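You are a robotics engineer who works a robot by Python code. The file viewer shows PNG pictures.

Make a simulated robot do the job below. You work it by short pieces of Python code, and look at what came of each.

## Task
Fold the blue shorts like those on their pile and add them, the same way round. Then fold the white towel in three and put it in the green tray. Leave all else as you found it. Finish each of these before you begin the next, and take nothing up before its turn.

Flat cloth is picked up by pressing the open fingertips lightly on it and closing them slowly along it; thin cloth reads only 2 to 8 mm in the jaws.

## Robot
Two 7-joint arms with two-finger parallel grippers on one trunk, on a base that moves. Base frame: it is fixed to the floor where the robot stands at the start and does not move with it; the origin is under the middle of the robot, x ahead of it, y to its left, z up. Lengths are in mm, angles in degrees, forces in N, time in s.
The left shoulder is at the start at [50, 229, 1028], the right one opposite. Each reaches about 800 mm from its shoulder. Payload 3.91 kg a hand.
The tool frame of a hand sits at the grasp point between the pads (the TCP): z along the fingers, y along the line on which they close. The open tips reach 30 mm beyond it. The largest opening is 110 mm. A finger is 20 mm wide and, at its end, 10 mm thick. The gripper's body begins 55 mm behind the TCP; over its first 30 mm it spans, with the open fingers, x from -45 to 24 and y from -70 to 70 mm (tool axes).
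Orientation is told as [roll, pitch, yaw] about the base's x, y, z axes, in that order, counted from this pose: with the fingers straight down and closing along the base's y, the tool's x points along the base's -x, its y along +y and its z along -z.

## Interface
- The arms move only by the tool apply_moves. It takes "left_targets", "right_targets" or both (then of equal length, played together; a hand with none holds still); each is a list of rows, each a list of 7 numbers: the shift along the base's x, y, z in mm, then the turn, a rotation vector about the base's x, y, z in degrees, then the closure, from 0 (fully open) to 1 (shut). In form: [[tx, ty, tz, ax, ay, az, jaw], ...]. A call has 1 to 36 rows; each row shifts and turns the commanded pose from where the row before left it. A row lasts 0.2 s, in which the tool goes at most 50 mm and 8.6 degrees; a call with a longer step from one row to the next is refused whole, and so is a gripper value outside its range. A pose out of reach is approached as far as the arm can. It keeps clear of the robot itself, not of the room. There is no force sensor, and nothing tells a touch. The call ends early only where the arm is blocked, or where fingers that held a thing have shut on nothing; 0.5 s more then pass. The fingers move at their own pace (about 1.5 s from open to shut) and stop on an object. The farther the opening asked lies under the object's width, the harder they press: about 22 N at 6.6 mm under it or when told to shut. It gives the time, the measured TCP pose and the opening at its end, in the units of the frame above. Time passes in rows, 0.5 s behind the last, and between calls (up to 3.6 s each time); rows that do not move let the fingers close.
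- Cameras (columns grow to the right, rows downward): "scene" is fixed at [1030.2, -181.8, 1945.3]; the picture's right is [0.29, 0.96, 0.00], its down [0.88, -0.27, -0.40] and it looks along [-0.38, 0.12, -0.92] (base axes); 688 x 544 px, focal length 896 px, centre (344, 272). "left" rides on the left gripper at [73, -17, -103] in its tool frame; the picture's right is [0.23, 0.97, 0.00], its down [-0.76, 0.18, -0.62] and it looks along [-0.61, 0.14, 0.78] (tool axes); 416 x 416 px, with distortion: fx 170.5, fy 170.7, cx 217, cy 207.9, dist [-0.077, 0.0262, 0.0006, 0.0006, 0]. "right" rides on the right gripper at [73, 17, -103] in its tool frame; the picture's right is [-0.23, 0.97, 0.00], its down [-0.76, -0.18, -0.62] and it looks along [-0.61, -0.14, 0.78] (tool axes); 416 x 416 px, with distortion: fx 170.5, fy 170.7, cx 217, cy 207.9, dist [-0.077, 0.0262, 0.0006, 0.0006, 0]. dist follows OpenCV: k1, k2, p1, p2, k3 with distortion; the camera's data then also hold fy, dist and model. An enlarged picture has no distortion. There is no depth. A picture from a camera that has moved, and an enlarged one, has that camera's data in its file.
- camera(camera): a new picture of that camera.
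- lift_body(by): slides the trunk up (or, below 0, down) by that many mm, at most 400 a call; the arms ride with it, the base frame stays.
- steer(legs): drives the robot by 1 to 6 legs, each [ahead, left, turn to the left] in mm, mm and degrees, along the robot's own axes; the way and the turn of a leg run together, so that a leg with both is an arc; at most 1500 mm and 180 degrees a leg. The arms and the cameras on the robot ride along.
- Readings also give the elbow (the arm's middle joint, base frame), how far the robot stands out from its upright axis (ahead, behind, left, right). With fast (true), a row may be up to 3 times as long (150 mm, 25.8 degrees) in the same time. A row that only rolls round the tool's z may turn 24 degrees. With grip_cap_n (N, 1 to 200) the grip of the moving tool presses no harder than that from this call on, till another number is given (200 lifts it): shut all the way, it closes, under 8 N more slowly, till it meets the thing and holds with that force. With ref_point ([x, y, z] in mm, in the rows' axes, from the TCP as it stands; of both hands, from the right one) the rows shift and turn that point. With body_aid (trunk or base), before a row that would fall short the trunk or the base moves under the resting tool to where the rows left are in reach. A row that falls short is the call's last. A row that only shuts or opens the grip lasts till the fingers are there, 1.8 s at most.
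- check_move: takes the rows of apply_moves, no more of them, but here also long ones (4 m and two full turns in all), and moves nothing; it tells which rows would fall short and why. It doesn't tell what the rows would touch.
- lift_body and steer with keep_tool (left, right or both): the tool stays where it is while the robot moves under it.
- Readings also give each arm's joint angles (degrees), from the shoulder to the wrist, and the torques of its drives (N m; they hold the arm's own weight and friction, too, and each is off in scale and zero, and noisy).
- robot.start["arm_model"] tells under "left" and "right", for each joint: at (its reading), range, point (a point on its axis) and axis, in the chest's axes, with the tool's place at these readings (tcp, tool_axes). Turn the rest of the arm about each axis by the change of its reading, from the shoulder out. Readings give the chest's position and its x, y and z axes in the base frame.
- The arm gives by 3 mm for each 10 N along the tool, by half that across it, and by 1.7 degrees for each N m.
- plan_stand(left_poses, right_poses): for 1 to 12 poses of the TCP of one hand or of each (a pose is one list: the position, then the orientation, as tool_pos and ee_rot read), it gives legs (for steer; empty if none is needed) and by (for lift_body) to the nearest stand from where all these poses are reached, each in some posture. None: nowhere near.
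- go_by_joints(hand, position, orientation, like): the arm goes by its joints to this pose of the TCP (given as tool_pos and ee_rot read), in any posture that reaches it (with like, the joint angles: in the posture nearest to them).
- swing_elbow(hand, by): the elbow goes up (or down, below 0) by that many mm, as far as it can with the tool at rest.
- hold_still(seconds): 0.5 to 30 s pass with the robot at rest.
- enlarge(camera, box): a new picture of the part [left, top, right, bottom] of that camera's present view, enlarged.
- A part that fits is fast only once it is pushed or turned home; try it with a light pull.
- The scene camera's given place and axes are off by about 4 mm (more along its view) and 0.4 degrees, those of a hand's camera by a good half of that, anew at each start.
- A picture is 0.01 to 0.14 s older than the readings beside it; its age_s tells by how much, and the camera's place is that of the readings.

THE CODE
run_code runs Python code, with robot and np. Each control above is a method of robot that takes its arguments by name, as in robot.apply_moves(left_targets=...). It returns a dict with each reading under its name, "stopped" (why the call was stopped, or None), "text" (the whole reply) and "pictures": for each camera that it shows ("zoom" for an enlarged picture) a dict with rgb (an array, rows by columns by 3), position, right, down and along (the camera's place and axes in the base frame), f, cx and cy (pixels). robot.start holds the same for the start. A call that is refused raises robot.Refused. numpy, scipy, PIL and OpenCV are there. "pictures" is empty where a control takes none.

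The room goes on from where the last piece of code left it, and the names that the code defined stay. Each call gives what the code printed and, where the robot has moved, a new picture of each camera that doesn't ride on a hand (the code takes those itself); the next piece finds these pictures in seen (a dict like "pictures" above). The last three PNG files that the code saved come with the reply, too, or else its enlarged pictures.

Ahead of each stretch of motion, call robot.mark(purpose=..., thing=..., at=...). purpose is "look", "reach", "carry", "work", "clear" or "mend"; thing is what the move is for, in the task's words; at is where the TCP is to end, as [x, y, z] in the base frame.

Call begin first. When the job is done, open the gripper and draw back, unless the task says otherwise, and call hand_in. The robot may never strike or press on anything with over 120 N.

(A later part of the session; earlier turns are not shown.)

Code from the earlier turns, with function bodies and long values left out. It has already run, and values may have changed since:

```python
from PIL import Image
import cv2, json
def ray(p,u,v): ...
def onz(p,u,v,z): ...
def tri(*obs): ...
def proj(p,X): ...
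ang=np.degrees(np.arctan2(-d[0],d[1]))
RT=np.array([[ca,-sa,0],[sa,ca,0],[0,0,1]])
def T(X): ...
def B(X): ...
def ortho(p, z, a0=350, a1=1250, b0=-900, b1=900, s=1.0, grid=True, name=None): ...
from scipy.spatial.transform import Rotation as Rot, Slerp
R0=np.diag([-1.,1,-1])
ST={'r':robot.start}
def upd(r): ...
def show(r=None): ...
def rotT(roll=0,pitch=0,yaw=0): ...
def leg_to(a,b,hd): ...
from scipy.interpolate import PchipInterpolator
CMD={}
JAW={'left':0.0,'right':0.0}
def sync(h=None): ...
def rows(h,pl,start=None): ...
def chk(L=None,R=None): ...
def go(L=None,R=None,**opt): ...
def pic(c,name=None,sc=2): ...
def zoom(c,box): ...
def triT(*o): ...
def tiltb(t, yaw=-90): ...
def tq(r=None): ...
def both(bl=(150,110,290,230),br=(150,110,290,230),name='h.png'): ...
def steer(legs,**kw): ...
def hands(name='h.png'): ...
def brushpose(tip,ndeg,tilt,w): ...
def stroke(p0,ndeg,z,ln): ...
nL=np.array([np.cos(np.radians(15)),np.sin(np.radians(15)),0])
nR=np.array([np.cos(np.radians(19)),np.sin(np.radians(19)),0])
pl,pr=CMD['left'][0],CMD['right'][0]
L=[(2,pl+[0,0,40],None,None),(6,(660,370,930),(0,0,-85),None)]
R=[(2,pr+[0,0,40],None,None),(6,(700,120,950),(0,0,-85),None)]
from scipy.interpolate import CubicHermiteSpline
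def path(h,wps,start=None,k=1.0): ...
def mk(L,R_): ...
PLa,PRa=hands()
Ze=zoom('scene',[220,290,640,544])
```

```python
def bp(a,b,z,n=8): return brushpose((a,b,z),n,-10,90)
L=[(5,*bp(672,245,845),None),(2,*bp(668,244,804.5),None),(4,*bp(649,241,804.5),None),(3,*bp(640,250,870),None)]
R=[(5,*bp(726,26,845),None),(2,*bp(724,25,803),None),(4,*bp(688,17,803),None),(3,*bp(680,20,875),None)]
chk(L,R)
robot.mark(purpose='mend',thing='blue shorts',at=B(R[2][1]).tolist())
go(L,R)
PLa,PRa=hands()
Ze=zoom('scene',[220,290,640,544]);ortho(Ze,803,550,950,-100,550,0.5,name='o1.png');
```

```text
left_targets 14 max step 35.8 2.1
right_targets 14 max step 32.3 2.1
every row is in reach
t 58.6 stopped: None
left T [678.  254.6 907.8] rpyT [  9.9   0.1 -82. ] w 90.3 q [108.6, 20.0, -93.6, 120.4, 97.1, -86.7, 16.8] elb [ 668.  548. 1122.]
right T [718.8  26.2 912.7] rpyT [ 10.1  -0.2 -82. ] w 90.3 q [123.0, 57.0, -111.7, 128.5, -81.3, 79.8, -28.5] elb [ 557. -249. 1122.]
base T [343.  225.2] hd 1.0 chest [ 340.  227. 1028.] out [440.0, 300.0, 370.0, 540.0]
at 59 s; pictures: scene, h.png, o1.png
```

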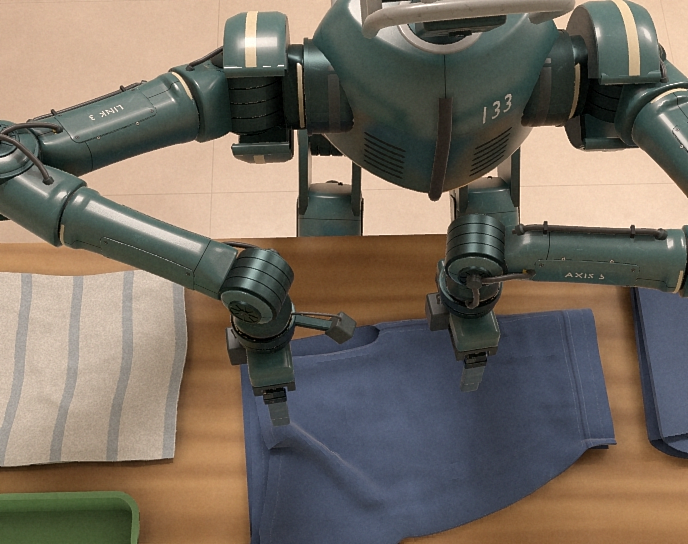

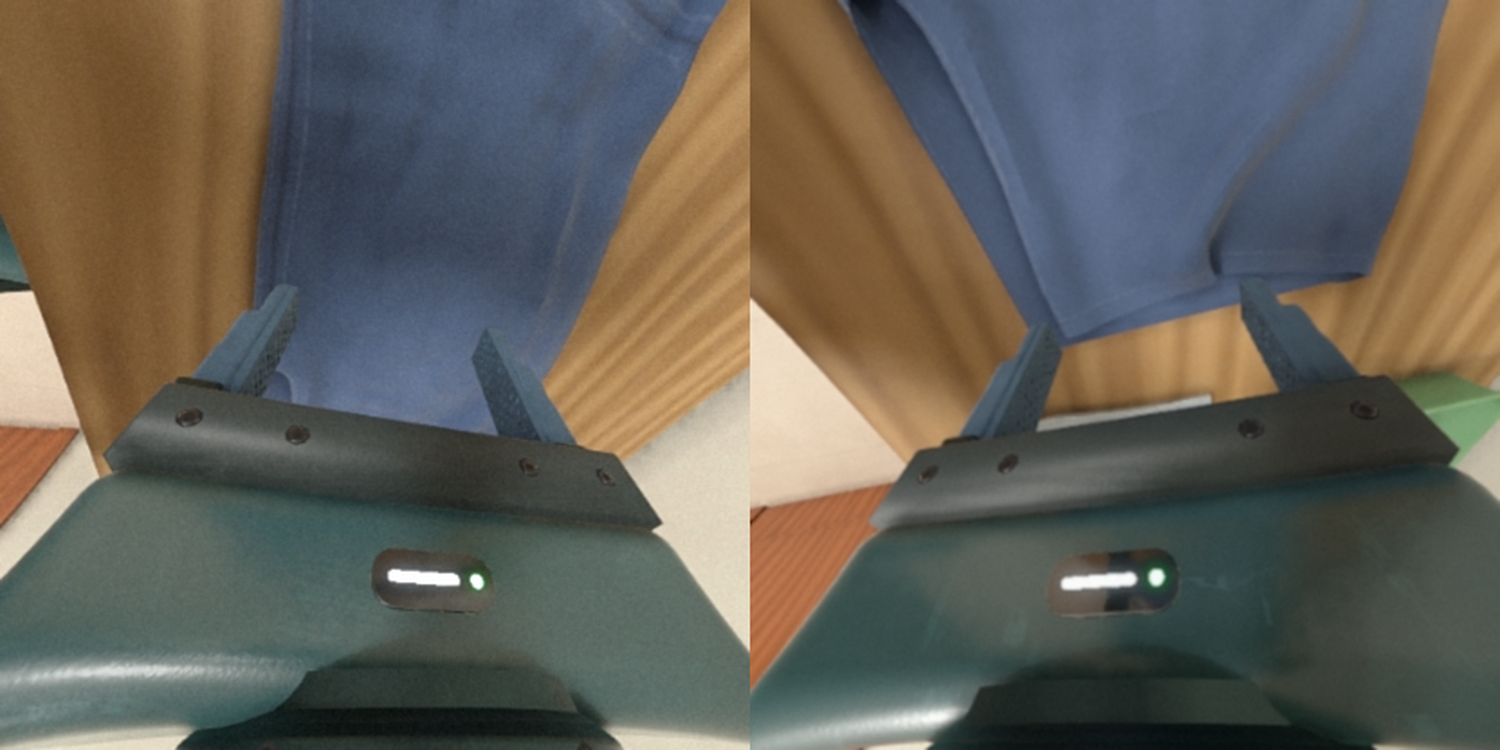

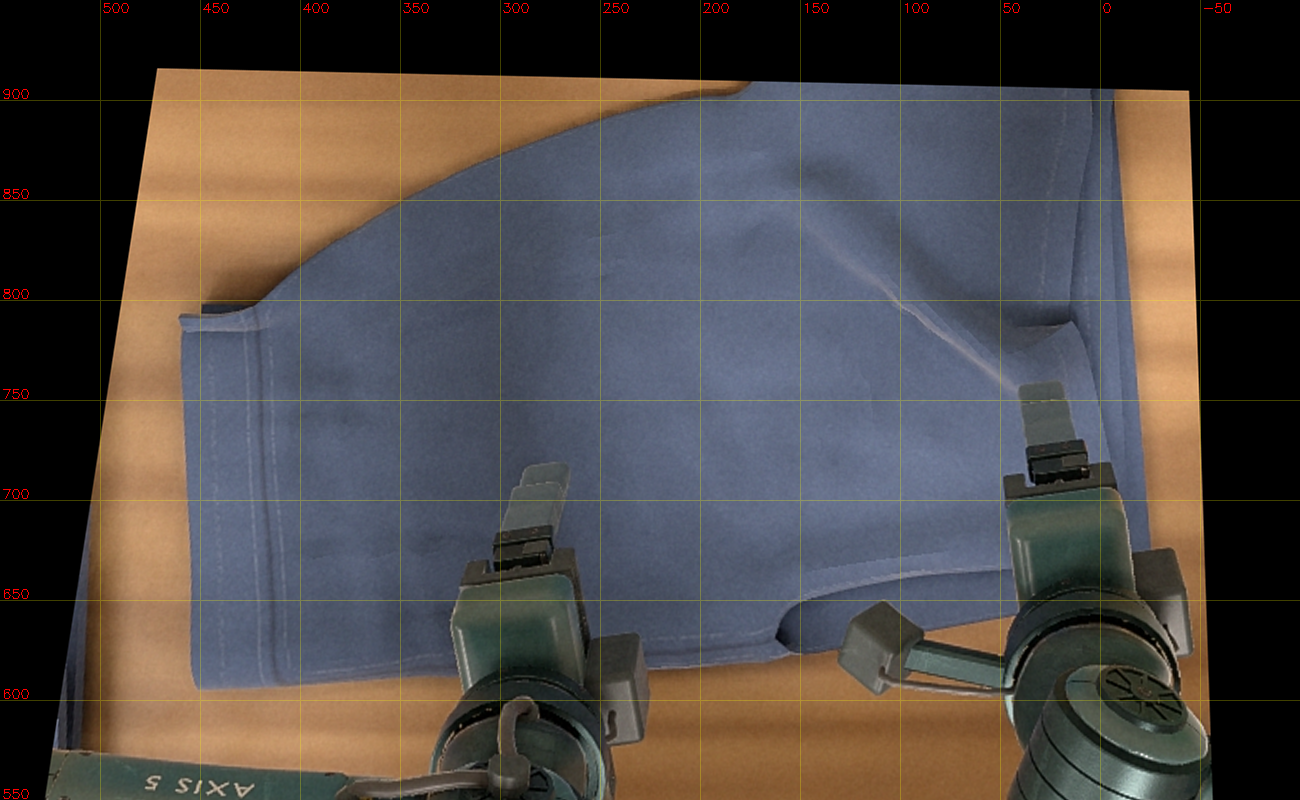

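```python
def edgepose(P,mdeg,w,sign,dh=5.7,yaw=-90):
    """P: tip edge of the inner pad; mdeg: heading of tool's closing line; sign +1: outer finger on the +n side"""
    th=np.degrees(np.arcsin(min(0.5,dh/(w+6))))
    Rm=Rot.from_matrix(RT)*Rot.from_euler('z',mdeg,degrees=True)*Rot.from_euler('y',sign*th,degrees=True)*Rot.from_euler('z',yaw,degrees=True)
    m=sign*np.array([np.cos(np.radians(mdeg)),np.sin(np.radians(mdeg)),0]);t=np.radians(th);up=np.array([0,0,1.])
    e=m*np.cos(t)-up*np.sin(t);zt=-up*np.cos(t)-m*np.sin(t)
    return np.array(P,float)+w/2*e-30*zt,Rm
def layrot(roll,tilt,yaw=0):
    return Rot.from_matrix(RT)*Rot.from_euler('z',yaw,degrees=True)*Rot.from_euler('x',roll,degrees=True)*Rot.from_euler('y',tilt,degrees=True)*Rot.from_euler('z',-90,degrees=True)
def tippose(tip,Rm):
    M=RT.T@Rm.as_matrix()@R0
    return np.array(tip,float)-30*M[:,2],Rm
def emu(pose,base):
    """pose as seen from a robot at base=(a,b,hd,dz), moved to the present stand"""
    x,y,h=ST['r']['robot x, y, heading'];c=T([x,y,0]);dh=(h-ang)-base[2]
    Rz=Rot.from_euler('z',dh,degrees=True)
    return c+Rz.apply(np.array(pose[0])-[base[0],base[1],base[3]]),Rz*pose[1]
def chkseq(Ls,Rs):
    kw={}
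    if Ls: kw['left_targets']=rows('left',[(p,r,1.0) for p,r in Ls])
    if Rs: kw['right_targets']=rows('right',[(p,r,1.0) for p,r in Rs])
    return robot.check_move(**kw)['text']
PF=(858,196,800.5);PN=(651,186,802)
pickR=[edgepose(np.add(PF,[0,0,40]),3,54,1),edgepose(PF,3,54,1),edgepose(PF,3,12,1)]
pickL=[edgepose(np.add(PN,[0,0,40]),3,42,-1),edgepose(PN,3,42,-1),edgepose(PN,3,12,-1)]
print(chkseq(pickL,pickR))
print([ (p.round(),(RT.T@r.as_matrix()@R0)[:,2].round(2)) for p,r in pickR+pickL])
lay=[(810,272,0),(725,207,10),(590,115,30),(505,18,45)]
def layposes(a,tilt): return [tippose((a,b,826+H),layrot(ro,tilt)) for b,H,ro in lay]
print((RT.T@layposes(500,0)[-1][1].as_matrix()@R0)[:,2])
for dz in (120,200):
  for hd in (0,15,30):
    for ba,bb in ((240,500),(240,580),(280,540),(280,620)):
        base=(ba,bb,hd,dz)
        Ls=[emu(p,base) for p in layposes(535,-15)];Rs=[emu(p,base) for p in layposes(752,15)]
        print(base,chkseq(pickL+Ls,pickR+Rs)[:260])
```

```text
every row is in reach
[(array([888., 198., 868.]), array([-0.09, -0.  , -1.  ])), (array([888., 198., 828.]), array([-0.09, -0.  , -1.  ])), (array([873., 197., 827.]), array([-0.32, -0.02, -0.95])), (array([627., 185., 869.]), array([ 0.12,  0.01, -0.99])), (array([627., 185., 829.]), array([ 0.12,  0.01, -0.99])), (array([636., 185., 829.]), array([ 0.32,  0.02, -0.95]))]
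[-0.          0.70710678 -0.70710678]
(240, 500, 0, 120) left hand would fall short: row 4, 5, 6 (row 4: joint 4 at its end (1 is at the shoulder); short by 207.0 mm and 2.0 degrees; another posture of the arm reaches the last pose; with body_aid the robot looks for a place from which the rows are in reach)
right ha
(240, 580, 0, 120) left hand would fall short: row 7 (row 7: joint 2, 6 at its end (1 is at the shoulder); short by 44.0 mm and 5.0 degrees; no clear posture reaches the last pose from here; it does with the base -71.0 mm ahead and -71.0 to the left; it does with the tool turned
(280, 540, 0, 120) left hand would fall short: row 4, 5, 6, 7 (row 4: joint 4 at its end (1 is at the shoulder); short by 203.0 mm and 2.0 degrees; no clear posture reaches the last pose from here; it does with the base -71.0 mm ahead and -71.0 to the left; it does with the tool
(280, 620, 0, 120) left hand would fall short: row 4, 5, 7 (row 4: joint 4 at its end (1 is at the shoulder); short by 100.0 mm and 2.0 degrees; no clear posture reaches the last pose from here; it does with the base 0.0 mm ahead and -100.0 to the left and the trunk moved by -15
(240, 500, 15, 120) left hand would fall short: row 7 (row 7: joint 2, 6 at its end (1 is at the shoulder); short by 36.0 mm and 4.0 degrees; no clear posture reaches the last pose from here; it does with the base -71.0 mm ahead and -71.0 to the left; it does with the tool turned
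(240, 580, 15, 120) left hand would fall short: row 7 (row 7: joint 2, 6 at its end (1 is at the shoulder); short by 110.0 mm and 12.0 degrees; no clear posture reaches the last pose from here; it does with the base -141.0 mm ahead and -141.0 to the left; with body_aid the robot 
(280, 540, 15, 120) left hand would fall short: row 7 (row 7: joint 2, 6 at its end (1 is at the shoulder); short by 83.0 mm and 9.0 degrees; no clear posture reaches the last pose from here; it does with the base -71.0 mm ahead and -71.0 to the left; it does with the tool turned
(280, 620, 15, 120) left hand would fall short: row 6, 7 (row 6: the arm would meet the other arm; short by 32.0 mm and 4.0 degrees; no clear posture reaches the last pose from here; it does with the base -141.0 mm ahead and -141.0 to the left; with body_aid the robot looks for a
(240, 500, 30, 120) left hand would fall short: row 7 (row 7: joint 2, 6 at its end (1 is at the shoulder); short by 94.0 mm and 10.0 degrees; no clear posture reaches the last pose from here; it does with the base -71.0 mm ahead and -71.0 to the left and the trunk moved by -150.
(240, 580, 30, 120) left hand would fall short: row 6, 7 (row 6: joint 2 at its end (1 is at the shoulder); short by 31.0 mm and 4.0 degrees; no clear posture reaches the last pose from here; it does with the base -141.0 mm ahead and -141.0 to the left; with body_aid the robot lo
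(280, 540, 30, 120) left hand would fall short: row 6, 7 (row 6: the arm would meet the robot's body; short by 47.0 mm and 5.0 degrees; no clear posture reaches the last pose from here; it does with the base -141.0 mm ahead and -141.0 to the left; with body_aid the robot looks fo
(280, 620, 30, 120) left hand would fall short: row 6, 7 (row 6: the arm would meet the robot's body; short by 99.0 mm and 11.0 degrees; no clear posture reaches the last pose from here; it does with the base -212.0 mm ahead and -212.0 to the left; with body_aid the robot looks f
(240, 500, 0, 200) left hand would fall short: row 4, 5, 6 (row 4: joint 4 at its end (1 is at the shoulder); short by 208.0 mm and 2.0 degrees; another posture of the arm reaches the last pose; with body_aid the robot looks for a place from which the rows are in reach)
right ha
(240, 580, 0, 200) left hand would fall short: row 4, 5, 7 (row 4: joint 4 at its end (1 is at the shoulder); short by 123.0 mm and 1.0 degrees; no clear posture reaches the last pose from here; it does with the base -71.0 mm ahead and -71.0 to the left; it does with the tool tu
(280, 540, 0, 200) left hand would fall short: row 4, 5, 6, 7 (row 4: joint 4 at its end (1 is at the shoulder); short by 196.0 mm and 2.0 degrees; no clear posture reaches the last pose from here; it does with the base -100.0 mm ahead and 0.0 to the left; it does with the tool 
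(280, 620, 0, 200) left hand would fall short: row 4, 5, 7 (row 4: joint 4 at its end (1 is at the shoulder); short by 119.0 mm and 1.0 degrees; no clear posture reaches the last pose from here; it does with the base 0.0 mm ahead and -100.0 to the left; it does with the tool tur
(240, 500, 15, 200) left hand would fall short: row 7 (row 7: joint 2, 6 at its end (1 is at the shoulder); short by 31.0 mm and 3.0 degrees; no clear posture reaches the last pose from here; it does with the base -71.0 mm ahead and -71.0 to the left; it does with the tool turned
(240, 580, 15, 200) left hand would fall short: row 7 (row 7: joint 2, 6 at its end (1 is at the shoulder); short by 107.0 mm and 12.0 degrees; no clear posture reaches the last pose from here; it does with the base -141.0 mm ahead and -141.0 to the left; with body_aid the robot 
(280, 540, 15, 200) left hand would fall short: row 5, 6, 7 (row 5: joint 4 at its end (1 is at the shoulder); short by 99.0 mm and 9.0 degrees; no clear posture reaches the last pose from here; it does with the base -71.0 mm ahead and -71.0 to the left; it does with the tool tur
(280, 620, 15, 200) left hand would fall short: row 6, 7 (row 6: joint 2, 6 at its end (1 is at the shoulder); short by 17.0 mm and 2.0 degrees; no clear posture reaches the last pose from here; it does with the base -141.0 mm ahead and -141.0 to the left; with body_aid the robot
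(240, 500, 30, 200) left hand would fall short: row 7 (row 7: joint 2, 6 at its end (1 is at the shoulder); short by 87.0 mm and 10.0 degrees; no clear posture reaches the last pose from here; it does with the base -71.0 mm ahead and -71.0 to the left; it does with the tool turne
(240, 580, 30, 200) left hand would fall short: row 6, 7 (row 6: joint 2, 6 at its end (1 is at the shoulder); short by 27.0 mm and 3.0 degrees; no clear posture reaches the last pose from here; it does with the base -141.0 mm ahead and -141.0 to the left; with body_aid the robot
(280, 540, 30, 200) left hand would fall short: row 6, 7 (row 6: the arm would meet the robot's body; short by 47.0 mm and 5.0 degrees; no clear posture reaches the last pose from here; it does with the base -141.0 mm ahead and -141.0 to the left; with body_aid the robot looks fo
(280, 620, 30, 200) left hand would fall short: row 6, 7 (row 6: the arm would meet the robot's body; short by 115.0 mm and 13.0 degrees; no clear posture reaches the last pose from here; it does with the base -212.0 mm ahead and -212.0 to the left; with body_aid the robot looks
at 59 s; pictures: scene
```

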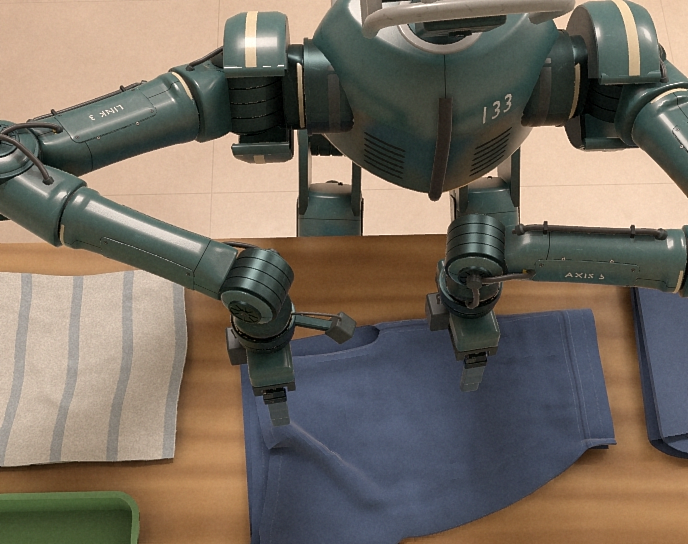

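```python
AM=robot.start['arm_model']
def fk(h,q):
    m=AM[h];Rm=np.eye(3);t=np.zeros(3);ax=[];pts=[]
    for i in range(7):
        a=np.array(m['axis'][i]);a=a/np.linalg.norm(a);p=np.array(m['point'][i])
        ax.append(Rm@a);pts.append(Rm@p+t)
        Ri=cv2.Rodrigues(a*np.radians(q[i]-m['at'][i]))[0]
        t=t+Rm@(p-Ri@p);Rm=Rm@Ri
    return Rm@np.array(m['tcp'])+t,Rm@np.array(m['tool_axes']).T,np.array(ax),np.array(pts)
def ik(h,p,M,q0,it=40,marg=4):
    lo,hi=np.array(AM[h]['range']).T;lo=lo+marg;hi=hi-marg;lo[3]=20;q=np.clip(np.array(q0,float),lo,hi)
    for _ in range(it):
        x,Rm,ax,pts=fk(h,q)
        e=np.r_[p-x,200*cv2.Rodrigues(M@Rm.T)[0].ravel()]
        if np.linalg.norm(e)<1: break
        J=np.vstack([np.cross(ax,x-pts).T,200*ax.T]);free=np.ones(7,bool)
        for _2 in range(3):
            Jf=J*free;dq=np.degrees(Jf.T@np.linalg.solve(Jf@Jf.T+100*np.eye(6),e))
            bad=((q<=lo)&(dq<0))|((q>=hi)&(dq>0))
            if not bad.any(): break
            free&=~bad
        q=np.clip(q+dq*min(1,20/np.abs(dq).max()),lo,hi)
    return q,np.linalg.norm(e)
def inchest(pose,base):
    Rz=Rot.from_euler('z',-base[2],degrees=True).as_matrix()
    return Rz@(np.array(pose[0])-[base[0],base[1],1028.5+base[3]]),Rz@RT.T@pose[1].as_matrix()@R0
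def seqerr(h,poses,base):
    q=ST['r'][h+'_joint angles'];es=[];qs=[]
    for ps in poses:
        q,e=ik(h,*inchest(ps,base),q);es.append(e);qs.append(q)
    return es,qs
print(fk('left',ST['r']['left_joint angles'])[0],inchest(CMD['left'],(341,226,1,0))[0])
import time,itertools
t0=time.time();res=[]
lay=[(800,268,0),(725,207,10),(590,115,25),(505,18,40)]
near=layposes(535,-15);far=layposes(752,10)
for ba,bb,hd,dz in itertools.product((120,180,240,300),(380,440,500,560,620),(-30,-15,0,15,30),(100,220)):
    base=(ba,bb,hd,dz)
    for nm,(l,r) in dict(A=(near,far),B=(far,near)).items():
        el,ql=seqerr('left',l,base)
        if max(el)>40: continue
        er,qr=seqerr('right',r,base)
        res.append((max(el+er),nm,base,np.round(el),np.round(er)))
res.sort(key=lambda x:x[0])
for x in res[:25]: print(x)
print(time.time()-t0)
```

```text
[ 337.83269139   22.64479531 -120.35216407] [ 338.18872523   23.54400782 -121.14159941]
(np.float64(23.735239457140413), 'A', (300, 440, 30, 220), array([ 1.,  0.,  0., 24.]), array([17.,  0.,  0.,  1.]))
(np.float64(35.9961957518655), 'A', (240, 500, 30, 220), array([ 0.,  0.,  1., 36.]), array([7., 0., 1., 1.]))
(np.float64(37.79318929610772), 'A', (300, 440, 30, 100), array([ 0.,  0.,  0., 38.]), array([35.,  1.,  0.,  0.]))
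(np.float64(41.66604819465558), 'A', (240, 440, 30, 220), array([ 0.,  0.,  1., 18.]), array([42.,  0.,  0.,  0.]))
(np.float64(54.36434726805634), 'B', (300, 620, -30, 100), array([11.,  1.,  1.,  0.]), array([54.,  1.,  0.,  1.]))
(np.float64(57.22270468583279), 'A', (300, 380, 30, 220), array([0., 0., 0., 0.]), array([57.,  0.,  0.,  1.]))
(np.float64(58.30650914572634), 'A', (240, 440, 30, 100), array([ 0.,  1.,  0., 32.]), array([58.,  0.,  0.,  0.]))
(np.float64(62.293222883255574), 'B', (300, 560, 0, 100), array([ 0.,  1.,  0., 38.]), array([62.,  1., 26., 55.]))
(np.float64(64.46404909751895), 'B', (300, 620, -15, 100), array([ 0.,  1.,  0., 14.]), array([64.,  0., 19., 16.]))
(np.float64(66.43962426366836), 'B', (240, 620, -15, 100), array([ 0.,  1.,  0., 38.]), array([66.,  1.,  0.,  0.]))
(np.float64(68.34548299308047), 'A', (240, 500, 15, 220), array([ 0.,  0.,  0., 22.]), array([68.,  1.,  0.,  0.]))
(np.float64(68.56293045009154), 'A', (180, 440, 30, 220), array([ 0.,  0.,  0., 18.]), array([69.,  7.,  0.,  0.]))
(np.float64(70.85883443434301), 'A', (300, 380, 30, 100), array([0., 0., 0., 2.]), array([71.,  0.,  0.,  0.]))
(np.float64(75.0852988691902), 'A', (240, 500, 15, 100), array([ 0.,  0.,  1., 31.]), array([75.,  1.,  0.,  0.]))
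(np.float64(77.18453204709111), 'A', (240, 380, 30, 220), array([0., 0., 0., 1.]), array([77.,  9.,  0.,  0.]))
(np.float64(81.03685210989369), 'A', (180, 500, 15, 220), array([ 0.,  0.,  1., 19.]), array([81., 26.,  0.,  0.]))
(np.float64(84.46629870632972), 'A', (180, 440, 30, 100), array([ 0.,  1.,  0., 32.]), array([84., 15.,  0.,  0.]))
(np.float64(86.28572461665533), 'A', (300, 500, 15, 220), array([28., 38.,  0., 31.]), array([86.,  0.,  0.,  0.]))
(np.float64(91.64011489827836), 'A', (240, 560, 0, 220), array([36., 24.,  1., 19.]), array([92., 13.,  0.,  0.]))
(np.float64(92.6994258979107), 'A', (240, 380, 30, 100), array([0., 1., 1., 1.]), array([93., 39.,  0.,  0.]))
(np.float64(94.77008084501664), 'A', (300, 560, 0, 100), array([22., 37.,  0., 38.]), array([95.,  0.,  0.,  0.]))
(np.float64(95.39341674779578), 'A', (180, 500, 15, 100), array([ 0.,  1.,  0., 26.]), array([95., 35.,  1.,  0.]))
(np.float64(98.6764498908783), 'A', (300, 440, 15, 100), array([ 0., 19.,  0.,  7.]), array([99.,  6.,  1.,  0.]))
(np.float64(102.40310307749317), 'A', (180, 380, 30, 220), array([0., 0., 1., 0.]), array([102.,  38.,   0.,   0.]))
(np.float64(106.16593590661095), 'B', (240, 560, -15, 100), array([1., 1., 0., 2.]), array([106.,  16.,   0.,   0.]))
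9.251768827438354
at 59 s; pictures: none, as the robot has not moved
```

```python
res=[]
lay=[(800,268,35),(725,207,35),(590,115,38),(505,18,42)]
near=layposes(535,-15);far=layposes(752,10)
for ba,bb,hd,dz in itertools.product((180,220,260,300),(340,380,420,460),(15,25,35,45),(100,160,220)):
    base=(ba,bb,hd,dz)
    el,ql=seqerr('left',near,base)
    if max(el)>10: continue
    er,qr=seqerr('right',far,base)
    res.append((max(el+er),base,np.round(ql[-1]),np.round(qr[0])))
res.sort(key=lambda x:x[0])
print(len([x for x in res if x[0]<2]))
for x in res:
    if x[0]<2:
        base=x[1]
        t=chkseq(pickL+[emu(p,base) for p in near],pickR+[emu(p,base) for p in far])
        print(base,x[2],x[3],t[:130])
```

```text
8
(220, 340, 45, 220) [  56.  -19. -113.   81.   27. -107.  -31.] [ 95.  11. -98.  35. -57.  62. -31.] every row is in reach
(260, 340, 45, 220) [  63.  -19. -121.   90.   37. -108.  -19.] [  96.   15. -100.   50.  -61.   56.  -20.] every row is in reach
(300, 340, 35, 220) [  70.  -16. -128.  103.   50. -108.    1.] [ 95.  -3. -97.  39. -61.  59. -22.] every row is in reach
(300, 340, 35, 100) [  93.  -18. -116.  117.   72. -108.    6.] [106. -10. -95.  24. -55.  72. -25.] every row is in reach
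(300, 340, 35, 160) [  81.  -17. -123.  111.   61. -109.    4.] [101.  -5. -96.  35. -58.  64. -22.] every row is in reach
(220, 380, 35, 220) [  59.  -19. -115.   82.   36. -111.  -20.] [ 93.  -2. -95.  25. -56.  66. -37.] every row is in reach
(300, 340, 45, 220) [  66.  -19. -126.   98.   42. -109.  -10.] [  98.   16. -101.   60.  -65.   52.  -11.] every row is in reach
(260, 380, 35, 220) [  63.  -19. -121.   91.   44. -111.  -10.] [ 95.   5. -97.  45. -60.  59. -25.] every row is in reach
at 59 s; pictures: scene
```

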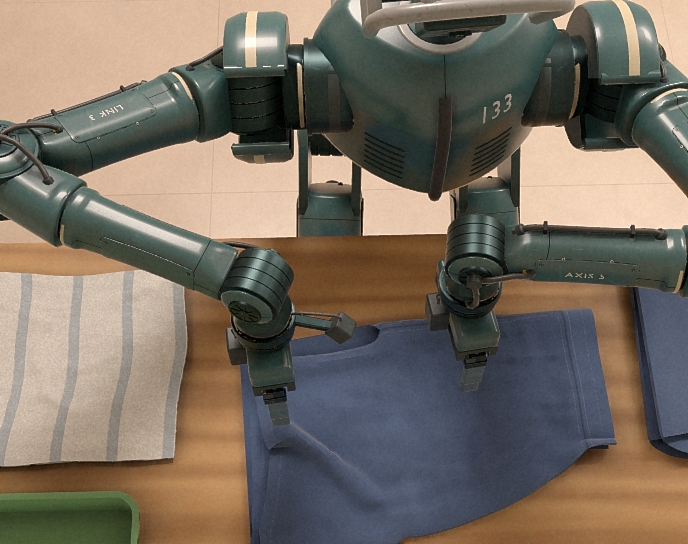

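```python
jf=1-54/110;jn=1-42/110
L=[(6,*edgepose(np.add(PN,[0,0,24]),3,42,-1),jn)]
R=[(6,*edgepose(np.add(PF,[0,0,24]),3,54,1),jf)]
robot.mark(purpose='reach',thing='blue shorts',at=B(edgepose(PF,3,54,1)[0]).tolist())
chk(L,R);go(L,R)
a,b=both((130,90,310,240),(130,90,310,240))
ortho(a,808,560,700,130,270,0.2,name='o1.png');ortho(b,806,820,960,130,270,0.2,name='o2.png');
```

```text
left_targets 7 max step 18.0 0.8
right_targets 7 max step 43.4 2.3
every row is in reach
t 60.5 stopped: None
left T [625.6 183.4 853.3] rpyT [  6.6   0.3 -86.8] w 42.0 q [102.5, 4.2, -96.4, 117.5, 92.7, -82.5, 25.0] elb [ 691.  465. 1094.]
right T [888.2 198.4 851.5] rpyT [ -5.8  -0.1 -87. ] w 54.2 q [100.5, 7.0, -108.0, 58.8, -68.1, 85.5, -43.7] elb [ 701.  -15. 1079.]
base T [343.  225.2] hd 1.0 chest [ 341.  226. 1029.] out [620.0, 300.0, 300.0, 320.0]
at 60 s; pictures: scene, h.png, o1.png, o2.png
```

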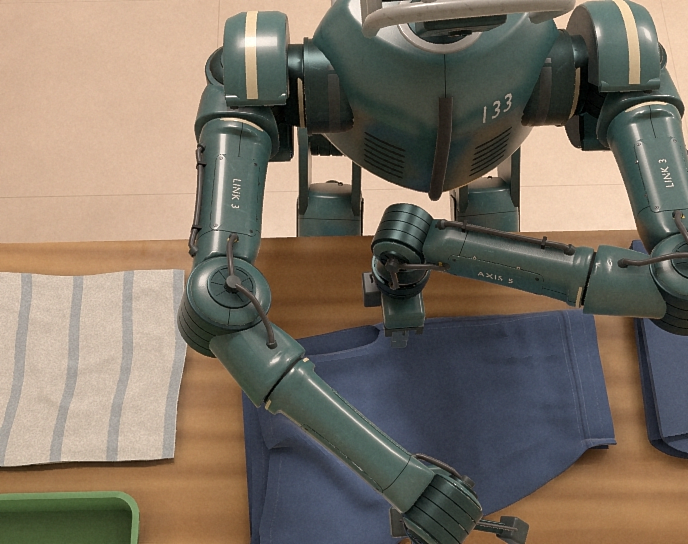

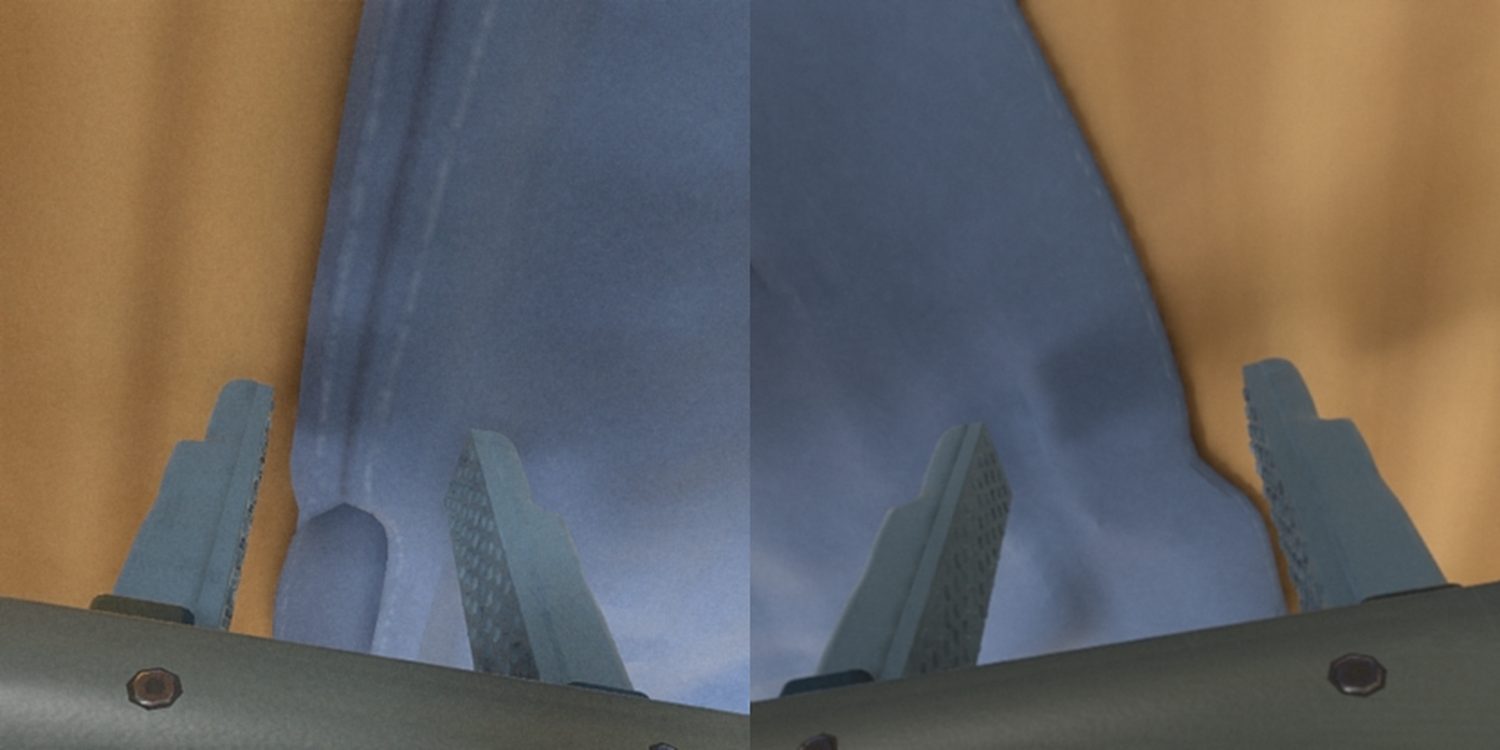

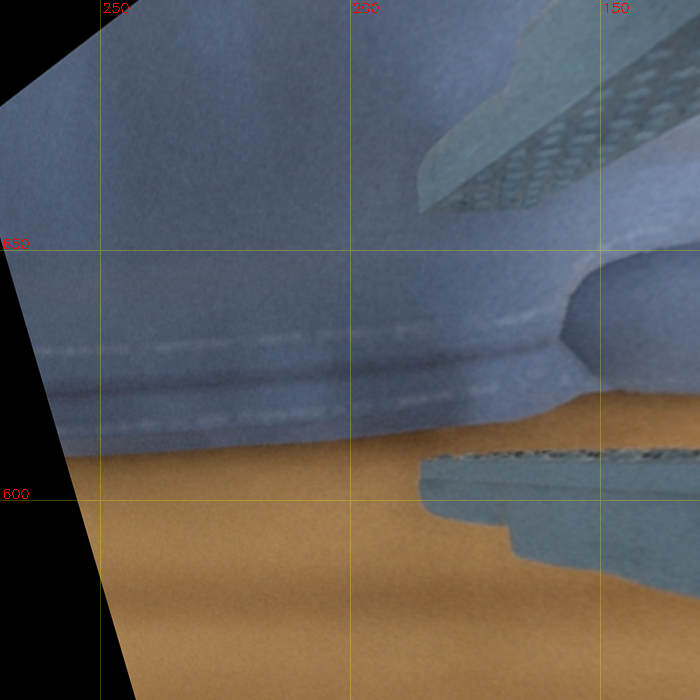

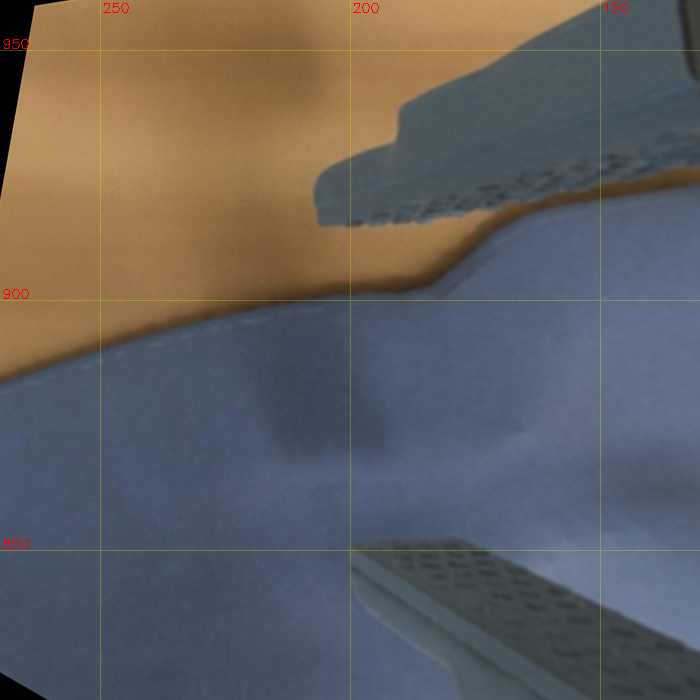

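```python
PN=(649,186,802)
L=[(3,*edgepose(PN,3,42,-1),None)]
R=[(3,*edgepose(PF,3,54,1),None)]
go(L,R);tq()
a,b=both((150,110,290,230),(150,110,290,230))
```

```text
t 61.4 stopped: None
left T [623.6 183.2 832. ] rpyT [  6.6   0.2 -86.7] w 41.6 q [100.4, 3.7, -99.0, 117.8, 89.5, -80.9, 26.1] elb [ 692.  462. 1082.]
right T [887.8 198.2 828.3] rpyT [ -5.6  -0.1 -87. ] w 54.2 q [98.4, 7.0, -108.9, 59.2, -69.4, 83.1, -43.4] elb [ 703.  -15. 1068.]
base T [342.9 225.3] hd 1.0 chest [ 340.  227. 1029.] out [620.0, 300.0, 300.0, 320.0]
left tq [8.78, 0.58, 2.22, -1.31, 0.17, 0.28, -0.01] cmd [624.6 184.7 829.3]
right tq [16.94, 1.27, 5.09, 0.05, 0.22, 0.14, -0.1] cmd [887.7 197.6 827.8]
at 61 s; pictures: scene, h.png
```

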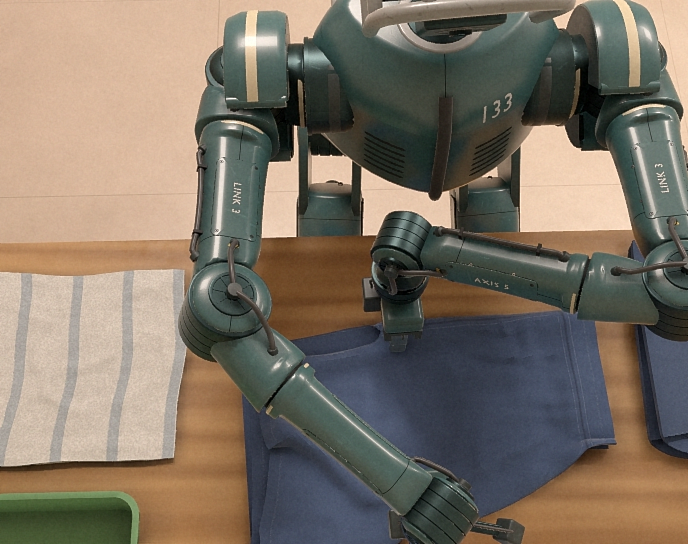

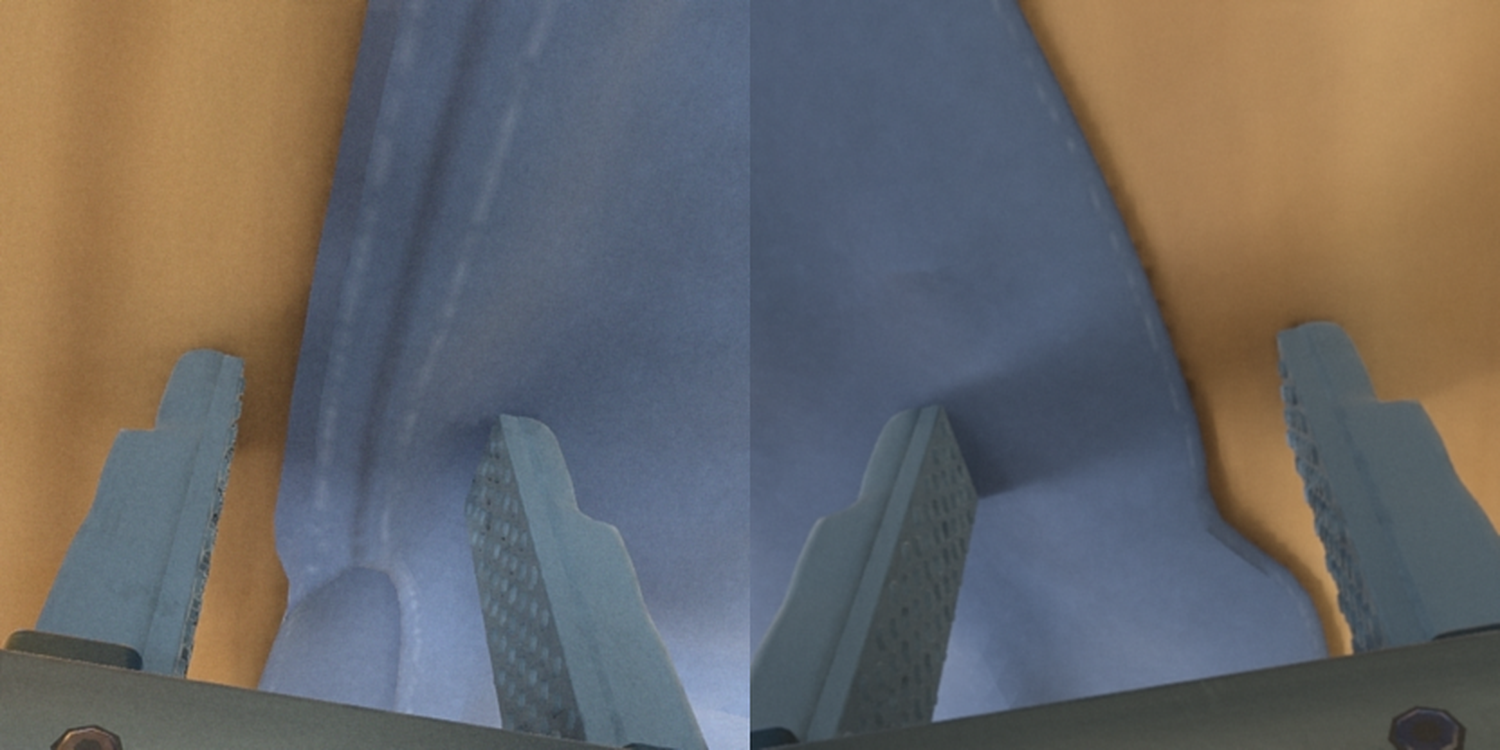

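```python
PF=(858,196,798.3)
R=[(1,*edgepose(PF,3,54,1),None)]+[(1,*edgepose(PF,3,w,1),1-w/110) for w in np.linspace(54,12,11)[1:]]+[(2,None,None,1.0)]
L=[(4,None,None,None)]+[(1,*edgepose(PN,3,w,-1),1-w/110) for w in np.linspace(42,12,8)[1:]]+[(2,None,None,1.0)]
robot.mark(purpose='work',thing='blue shorts',at=B(R[-2][1]).tolist())
go(L,R);tq()
a,b=both((150,110,290,230),(150,110,290,230))
PLa,PRa=hands('h2.png')
```

```text
!! left err 4.2 time: 64.6
left_tool_pos: [659.0, 4.5, 832.4]
left_ee_rot: [18.2, 0.0, -102.8]
left_width: 11.9
left_joint angles: [104.6, 0.4, -102.2, 121.4, 80.8, -82.1, 34.0]
left_joint torques: [10.41, 2.5, 3.71, -1.82, -0.36, -0.06, 0.07]
left_elbow: [783.0, 240.1, 1102.0]
right_tool_pos: [895.0, -48.5, 828.7]
right_ee_rot: [-18.1, 0.0, -102.7]
right_width: 12.9
right_joint angles: [95.0, 2.4, -107.1, 46.7, -63.0, 95.2, -50.0]
right_joint torques: [16.56, 1.41, 4.2, -0.88, 0.48, 0.36, -0.19]
right_elbow: [680.0, -182.1, 1049.1]
left joints allow a turn about the tool's z of: [200.0, -140.0]
right joints allow a turn about the tool's z of: [230.0, -120.0]
trunk travel left (down, up): [-248.0, 255.0]
robot x, y, heading: [391.3, 123.3, -14.8]
stands out: [650.0, 300.0, 300.0, 300.0]
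chest position: [389.2, 125.2, 1027.7]
chest axes: [[0.9667, -0.256, 0.0001], [0.256, 0.9667, 0.0], [-0.0001, 0.0, 1.0]]
stopped in row 11 (left hand): the held thing left the tool; the commanded pose is now the measured one
!! right err 4.0 time: 64.6
left_tool_pos: [659.0, 4.5, 832.4]
left_ee_rot: [18.2, 0.0, -102.8]
left_width: 11.9
left_joint angles: [104.6, 0.4, -102.2, 121.4, 80.8, -82.1, 34.0]
left_joint torques: [10.41, 2.5, 3.71, -1.82, -0.36, -0.06, 0.07]
left_elbow: [783.0, 240.1, 1102.0]
right_tool_pos: [895.0, -48.5, 828.7]
right_ee_rot: [-18.1, 0.0, -102.7]
right_width: 12.9
right_joint angles: [95.0, 2.4, -107.1, 46.7, -63.0, 95.2, -50.0]
right_joint torques: [16.56, 1.41, 4.2, -0.88, 0.48, 0.36, -0.19]
right_elbow: [680.0, -182.1, 1049.1]
left joints allow a turn about the tool's z of: [200.0, -140.0]
right joints allow a turn about the tool's z of: [230.0, -120.0]
trunk travel left (down, up): [-248.0, 255.0]
robot x, y, heading: [391.3, 123.3, -14.8]
stands out: [650.0, 300.0, 300.0, 300.0]
chest position: [389.2, 125.2, 1027.7]
chest axes: [[0.9667, -0.256, 0.0001], [0.256, 0.9667, 0.0], [-0.0001, 0.0, 1.0]]
stopped in row 11 (left hand): the held thing left the tool; the commanded pose is now the measured one
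t 64.6 stopped: stopped in row 11 (left hand): the held thing left the tool; the commanded pose is now the measured one
left T [632.9 183.7 832.4] rpyT [ 18.2   0.  -87. ] w 11.9 q [104.6, 0.4, -102.2, 121.4, 80.8, -82.1, 34.0] elb [ 688.  444. 1102.]
right T [874.4 197.  828.7] rpyT [-18.1   0.  -86.9] w 12.9 q [95.0, 2.4, -107.1, 46.7, -63.0, 95.2, -50.0] elb [ 704.   10. 1049.]
base T [343.  225.2] hd 1.0 chest [ 340.  226. 1028.] out [650.0, 300.0, 300.0, 300.0]
left tq [10.41, 2.5, 3.71, -1.82, -0.36, -0.06, 0.07] cmd [632.9 183.7 832.4]
right tq [16.56, 1.41, 4.2, -0.88, 0.48, 0.36, -0.19] cmd [874.4 197.  828.7]
at 65 s; pictures: scene, h.png, h2.png
```

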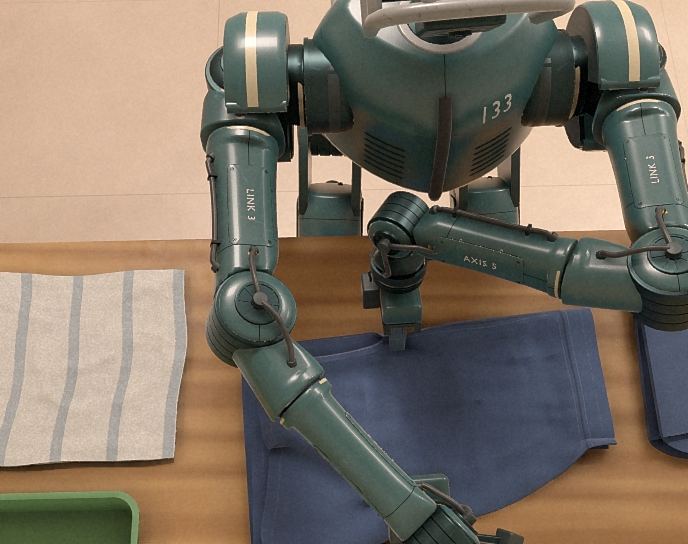

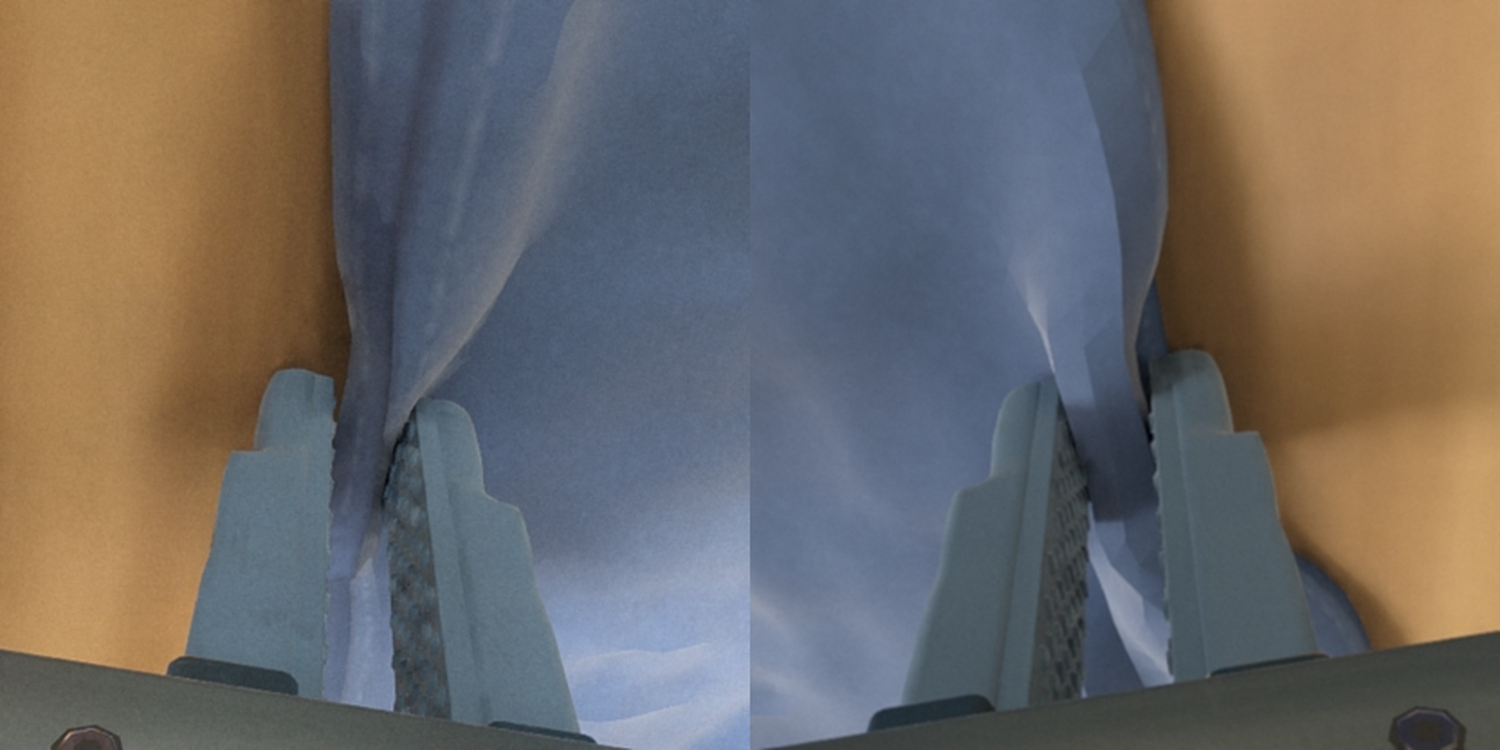

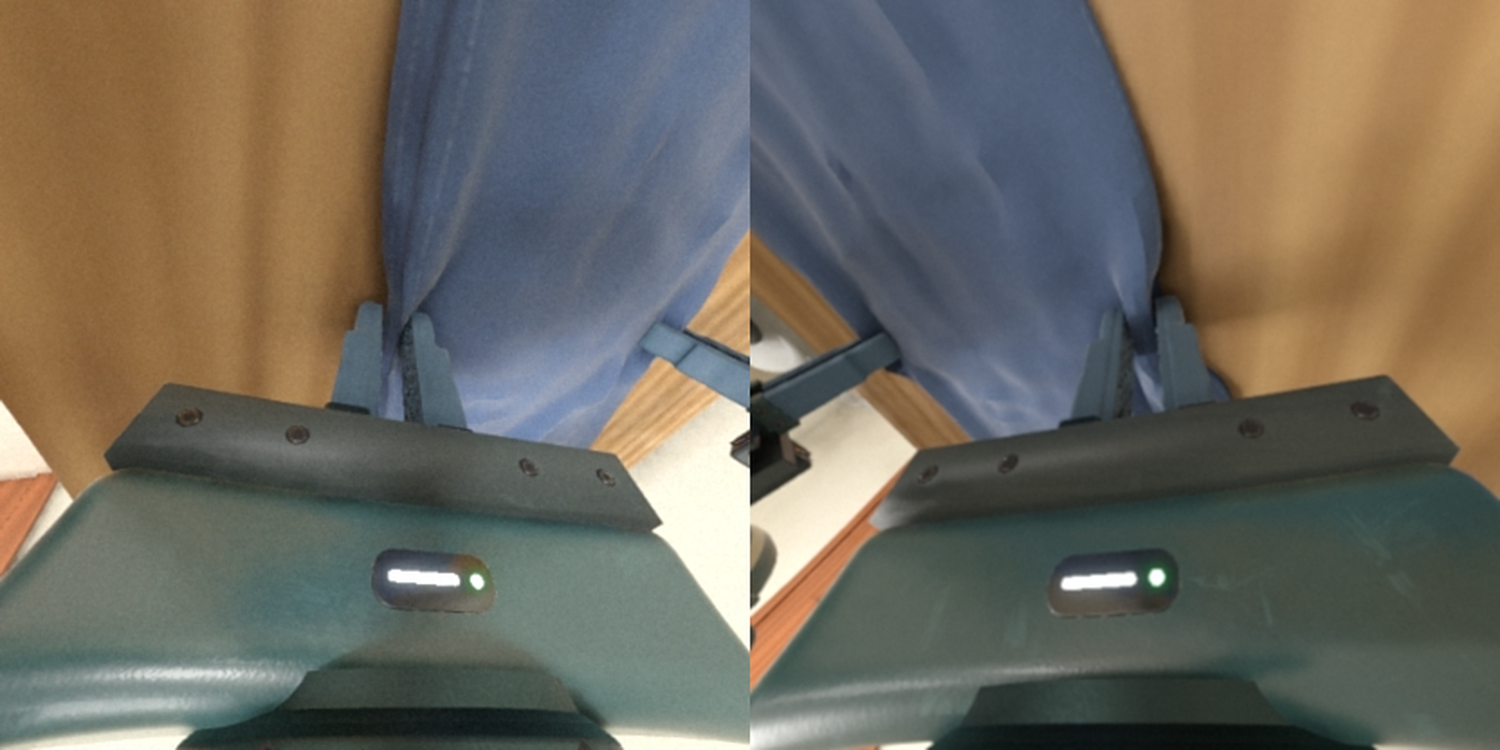

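```python
pl,pr=CMD['left'][0],CMD['right'][0]
JAW['left']=JAW['right']=1.0
go([(2,pl+[1.5,0,-1.5],None,1.0)],[(2,pr+[-1,0,-1.5],None,1.0)]);tq()
a,b=both((150,110,290,230),(150,110,290,230))
```

```text
t 65.4 stopped: None
left T [633.4 183.4 832.9] rpyT [ 18.3   0.  -87. ] w 7.3 q [104.6, 0.4, -102.2, 121.3, 80.8, -82.1, 33.9] elb [ 688.  444. 1102.]
right T [874.5 196.9 828.1] rpyT [-17.9   0.  -87. ] w 9.4 q [94.9, 2.4, -107.1, 46.8, -63.2, 95.0, -50.0] elb [ 704.   10. 1049.]
base T [343.  225.2] hd 1.0 chest [ 340.  226. 1028.] out [650.0, 300.0, 300.0, 300.0]
left tq [10.17, 1.55, 2.48, -2.23, -0.29, -0.07, 0.03] cmd [634.4 183.7 830.9]
right tq [15.55, 1.31, 3.56, 0.43, 0.39, 0.25, -0.13] cmd [873.4 197.  827.2]
at 65 s; pictures: scene, h.png
```

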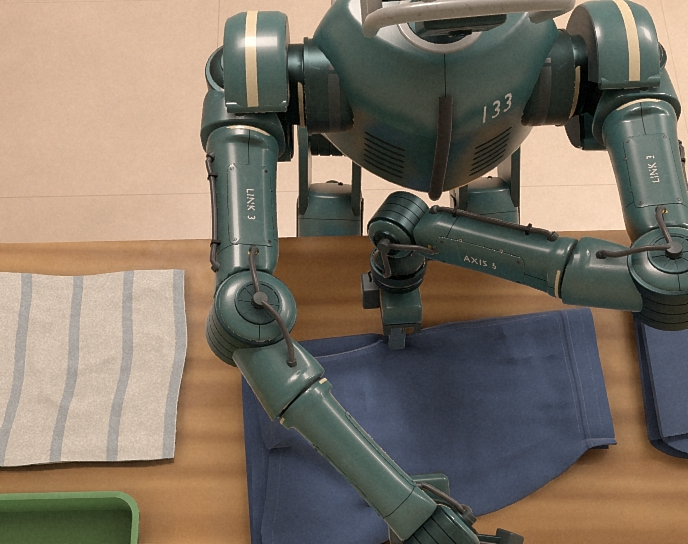

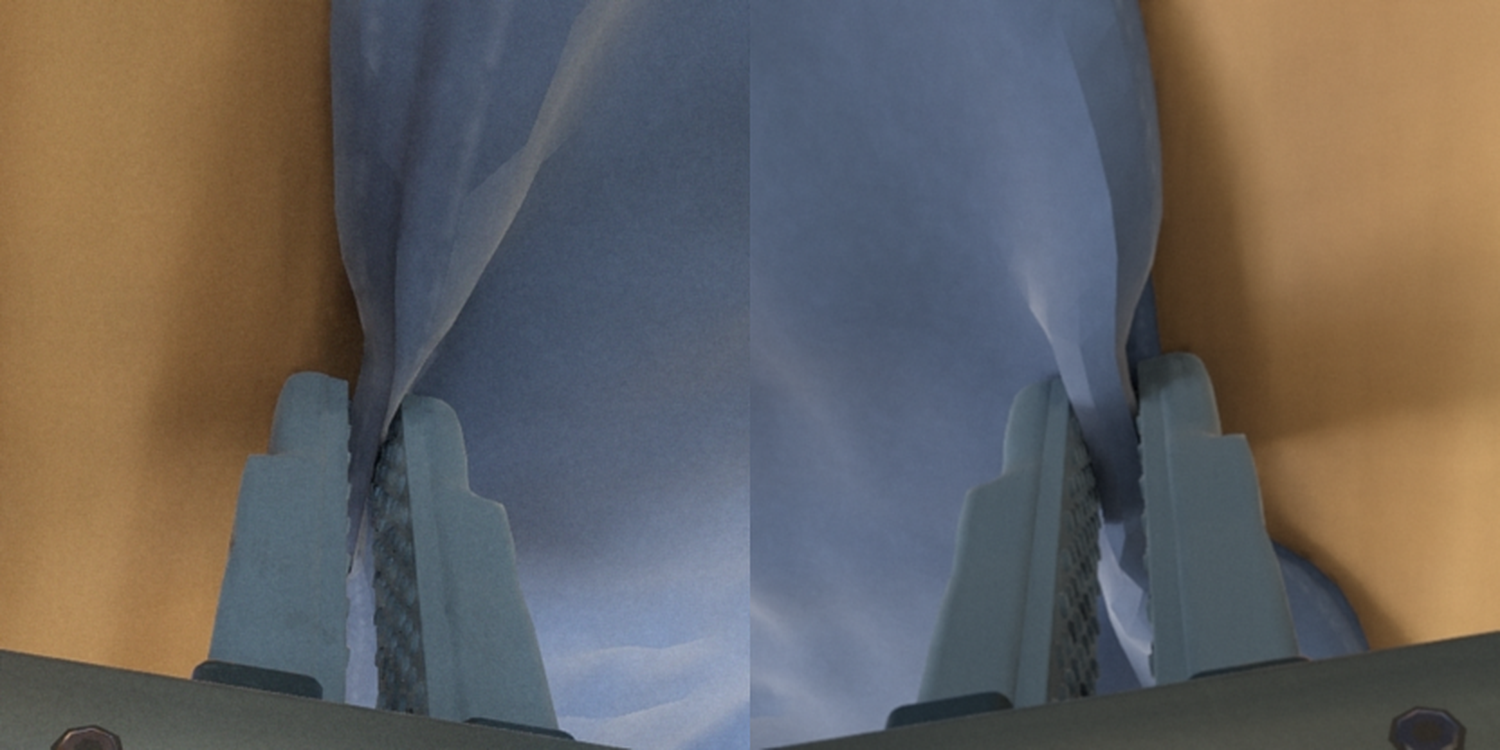

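```python
pl,pr=CMD['left'][0],CMD['right'][0]
robot.mark(purpose='work',thing='blue shorts',at=B(pr+[0,0,90]).tolist())
go([(5,pl+[0,0,88],None,1.0)],[(5,pr+[1,0,90],None,1.0)])
PLa,PRa=hands('h2.png')
a,b=both((130,60,310,240),(130,60,310,240))
```

```text
t 66.9 stopped: None
left T [635.3 183.5 918.4] rpyT [ 18.3   0.1 -86.9] w 6.3 q [111.6, 3.5, -90.4, 119.5, 93.1, -88.9, 27.9] elb [ 675.  460. 1142.]
right T [874.9 196.4 917. ] rpyT [-18.   0. -87.] w 9.1 q [102.6, 2.0, -103.4, 44.7, -60.4, 103.9, -49.4] elb [ 698.   11. 1091.]
base T [343.  225.2] hd 1.0 chest [ 341.  226. 1028.] out [650.0, 300.0, 300.0, 300.0]
at 67 s; pictures: scene, h2.png, h.png
```

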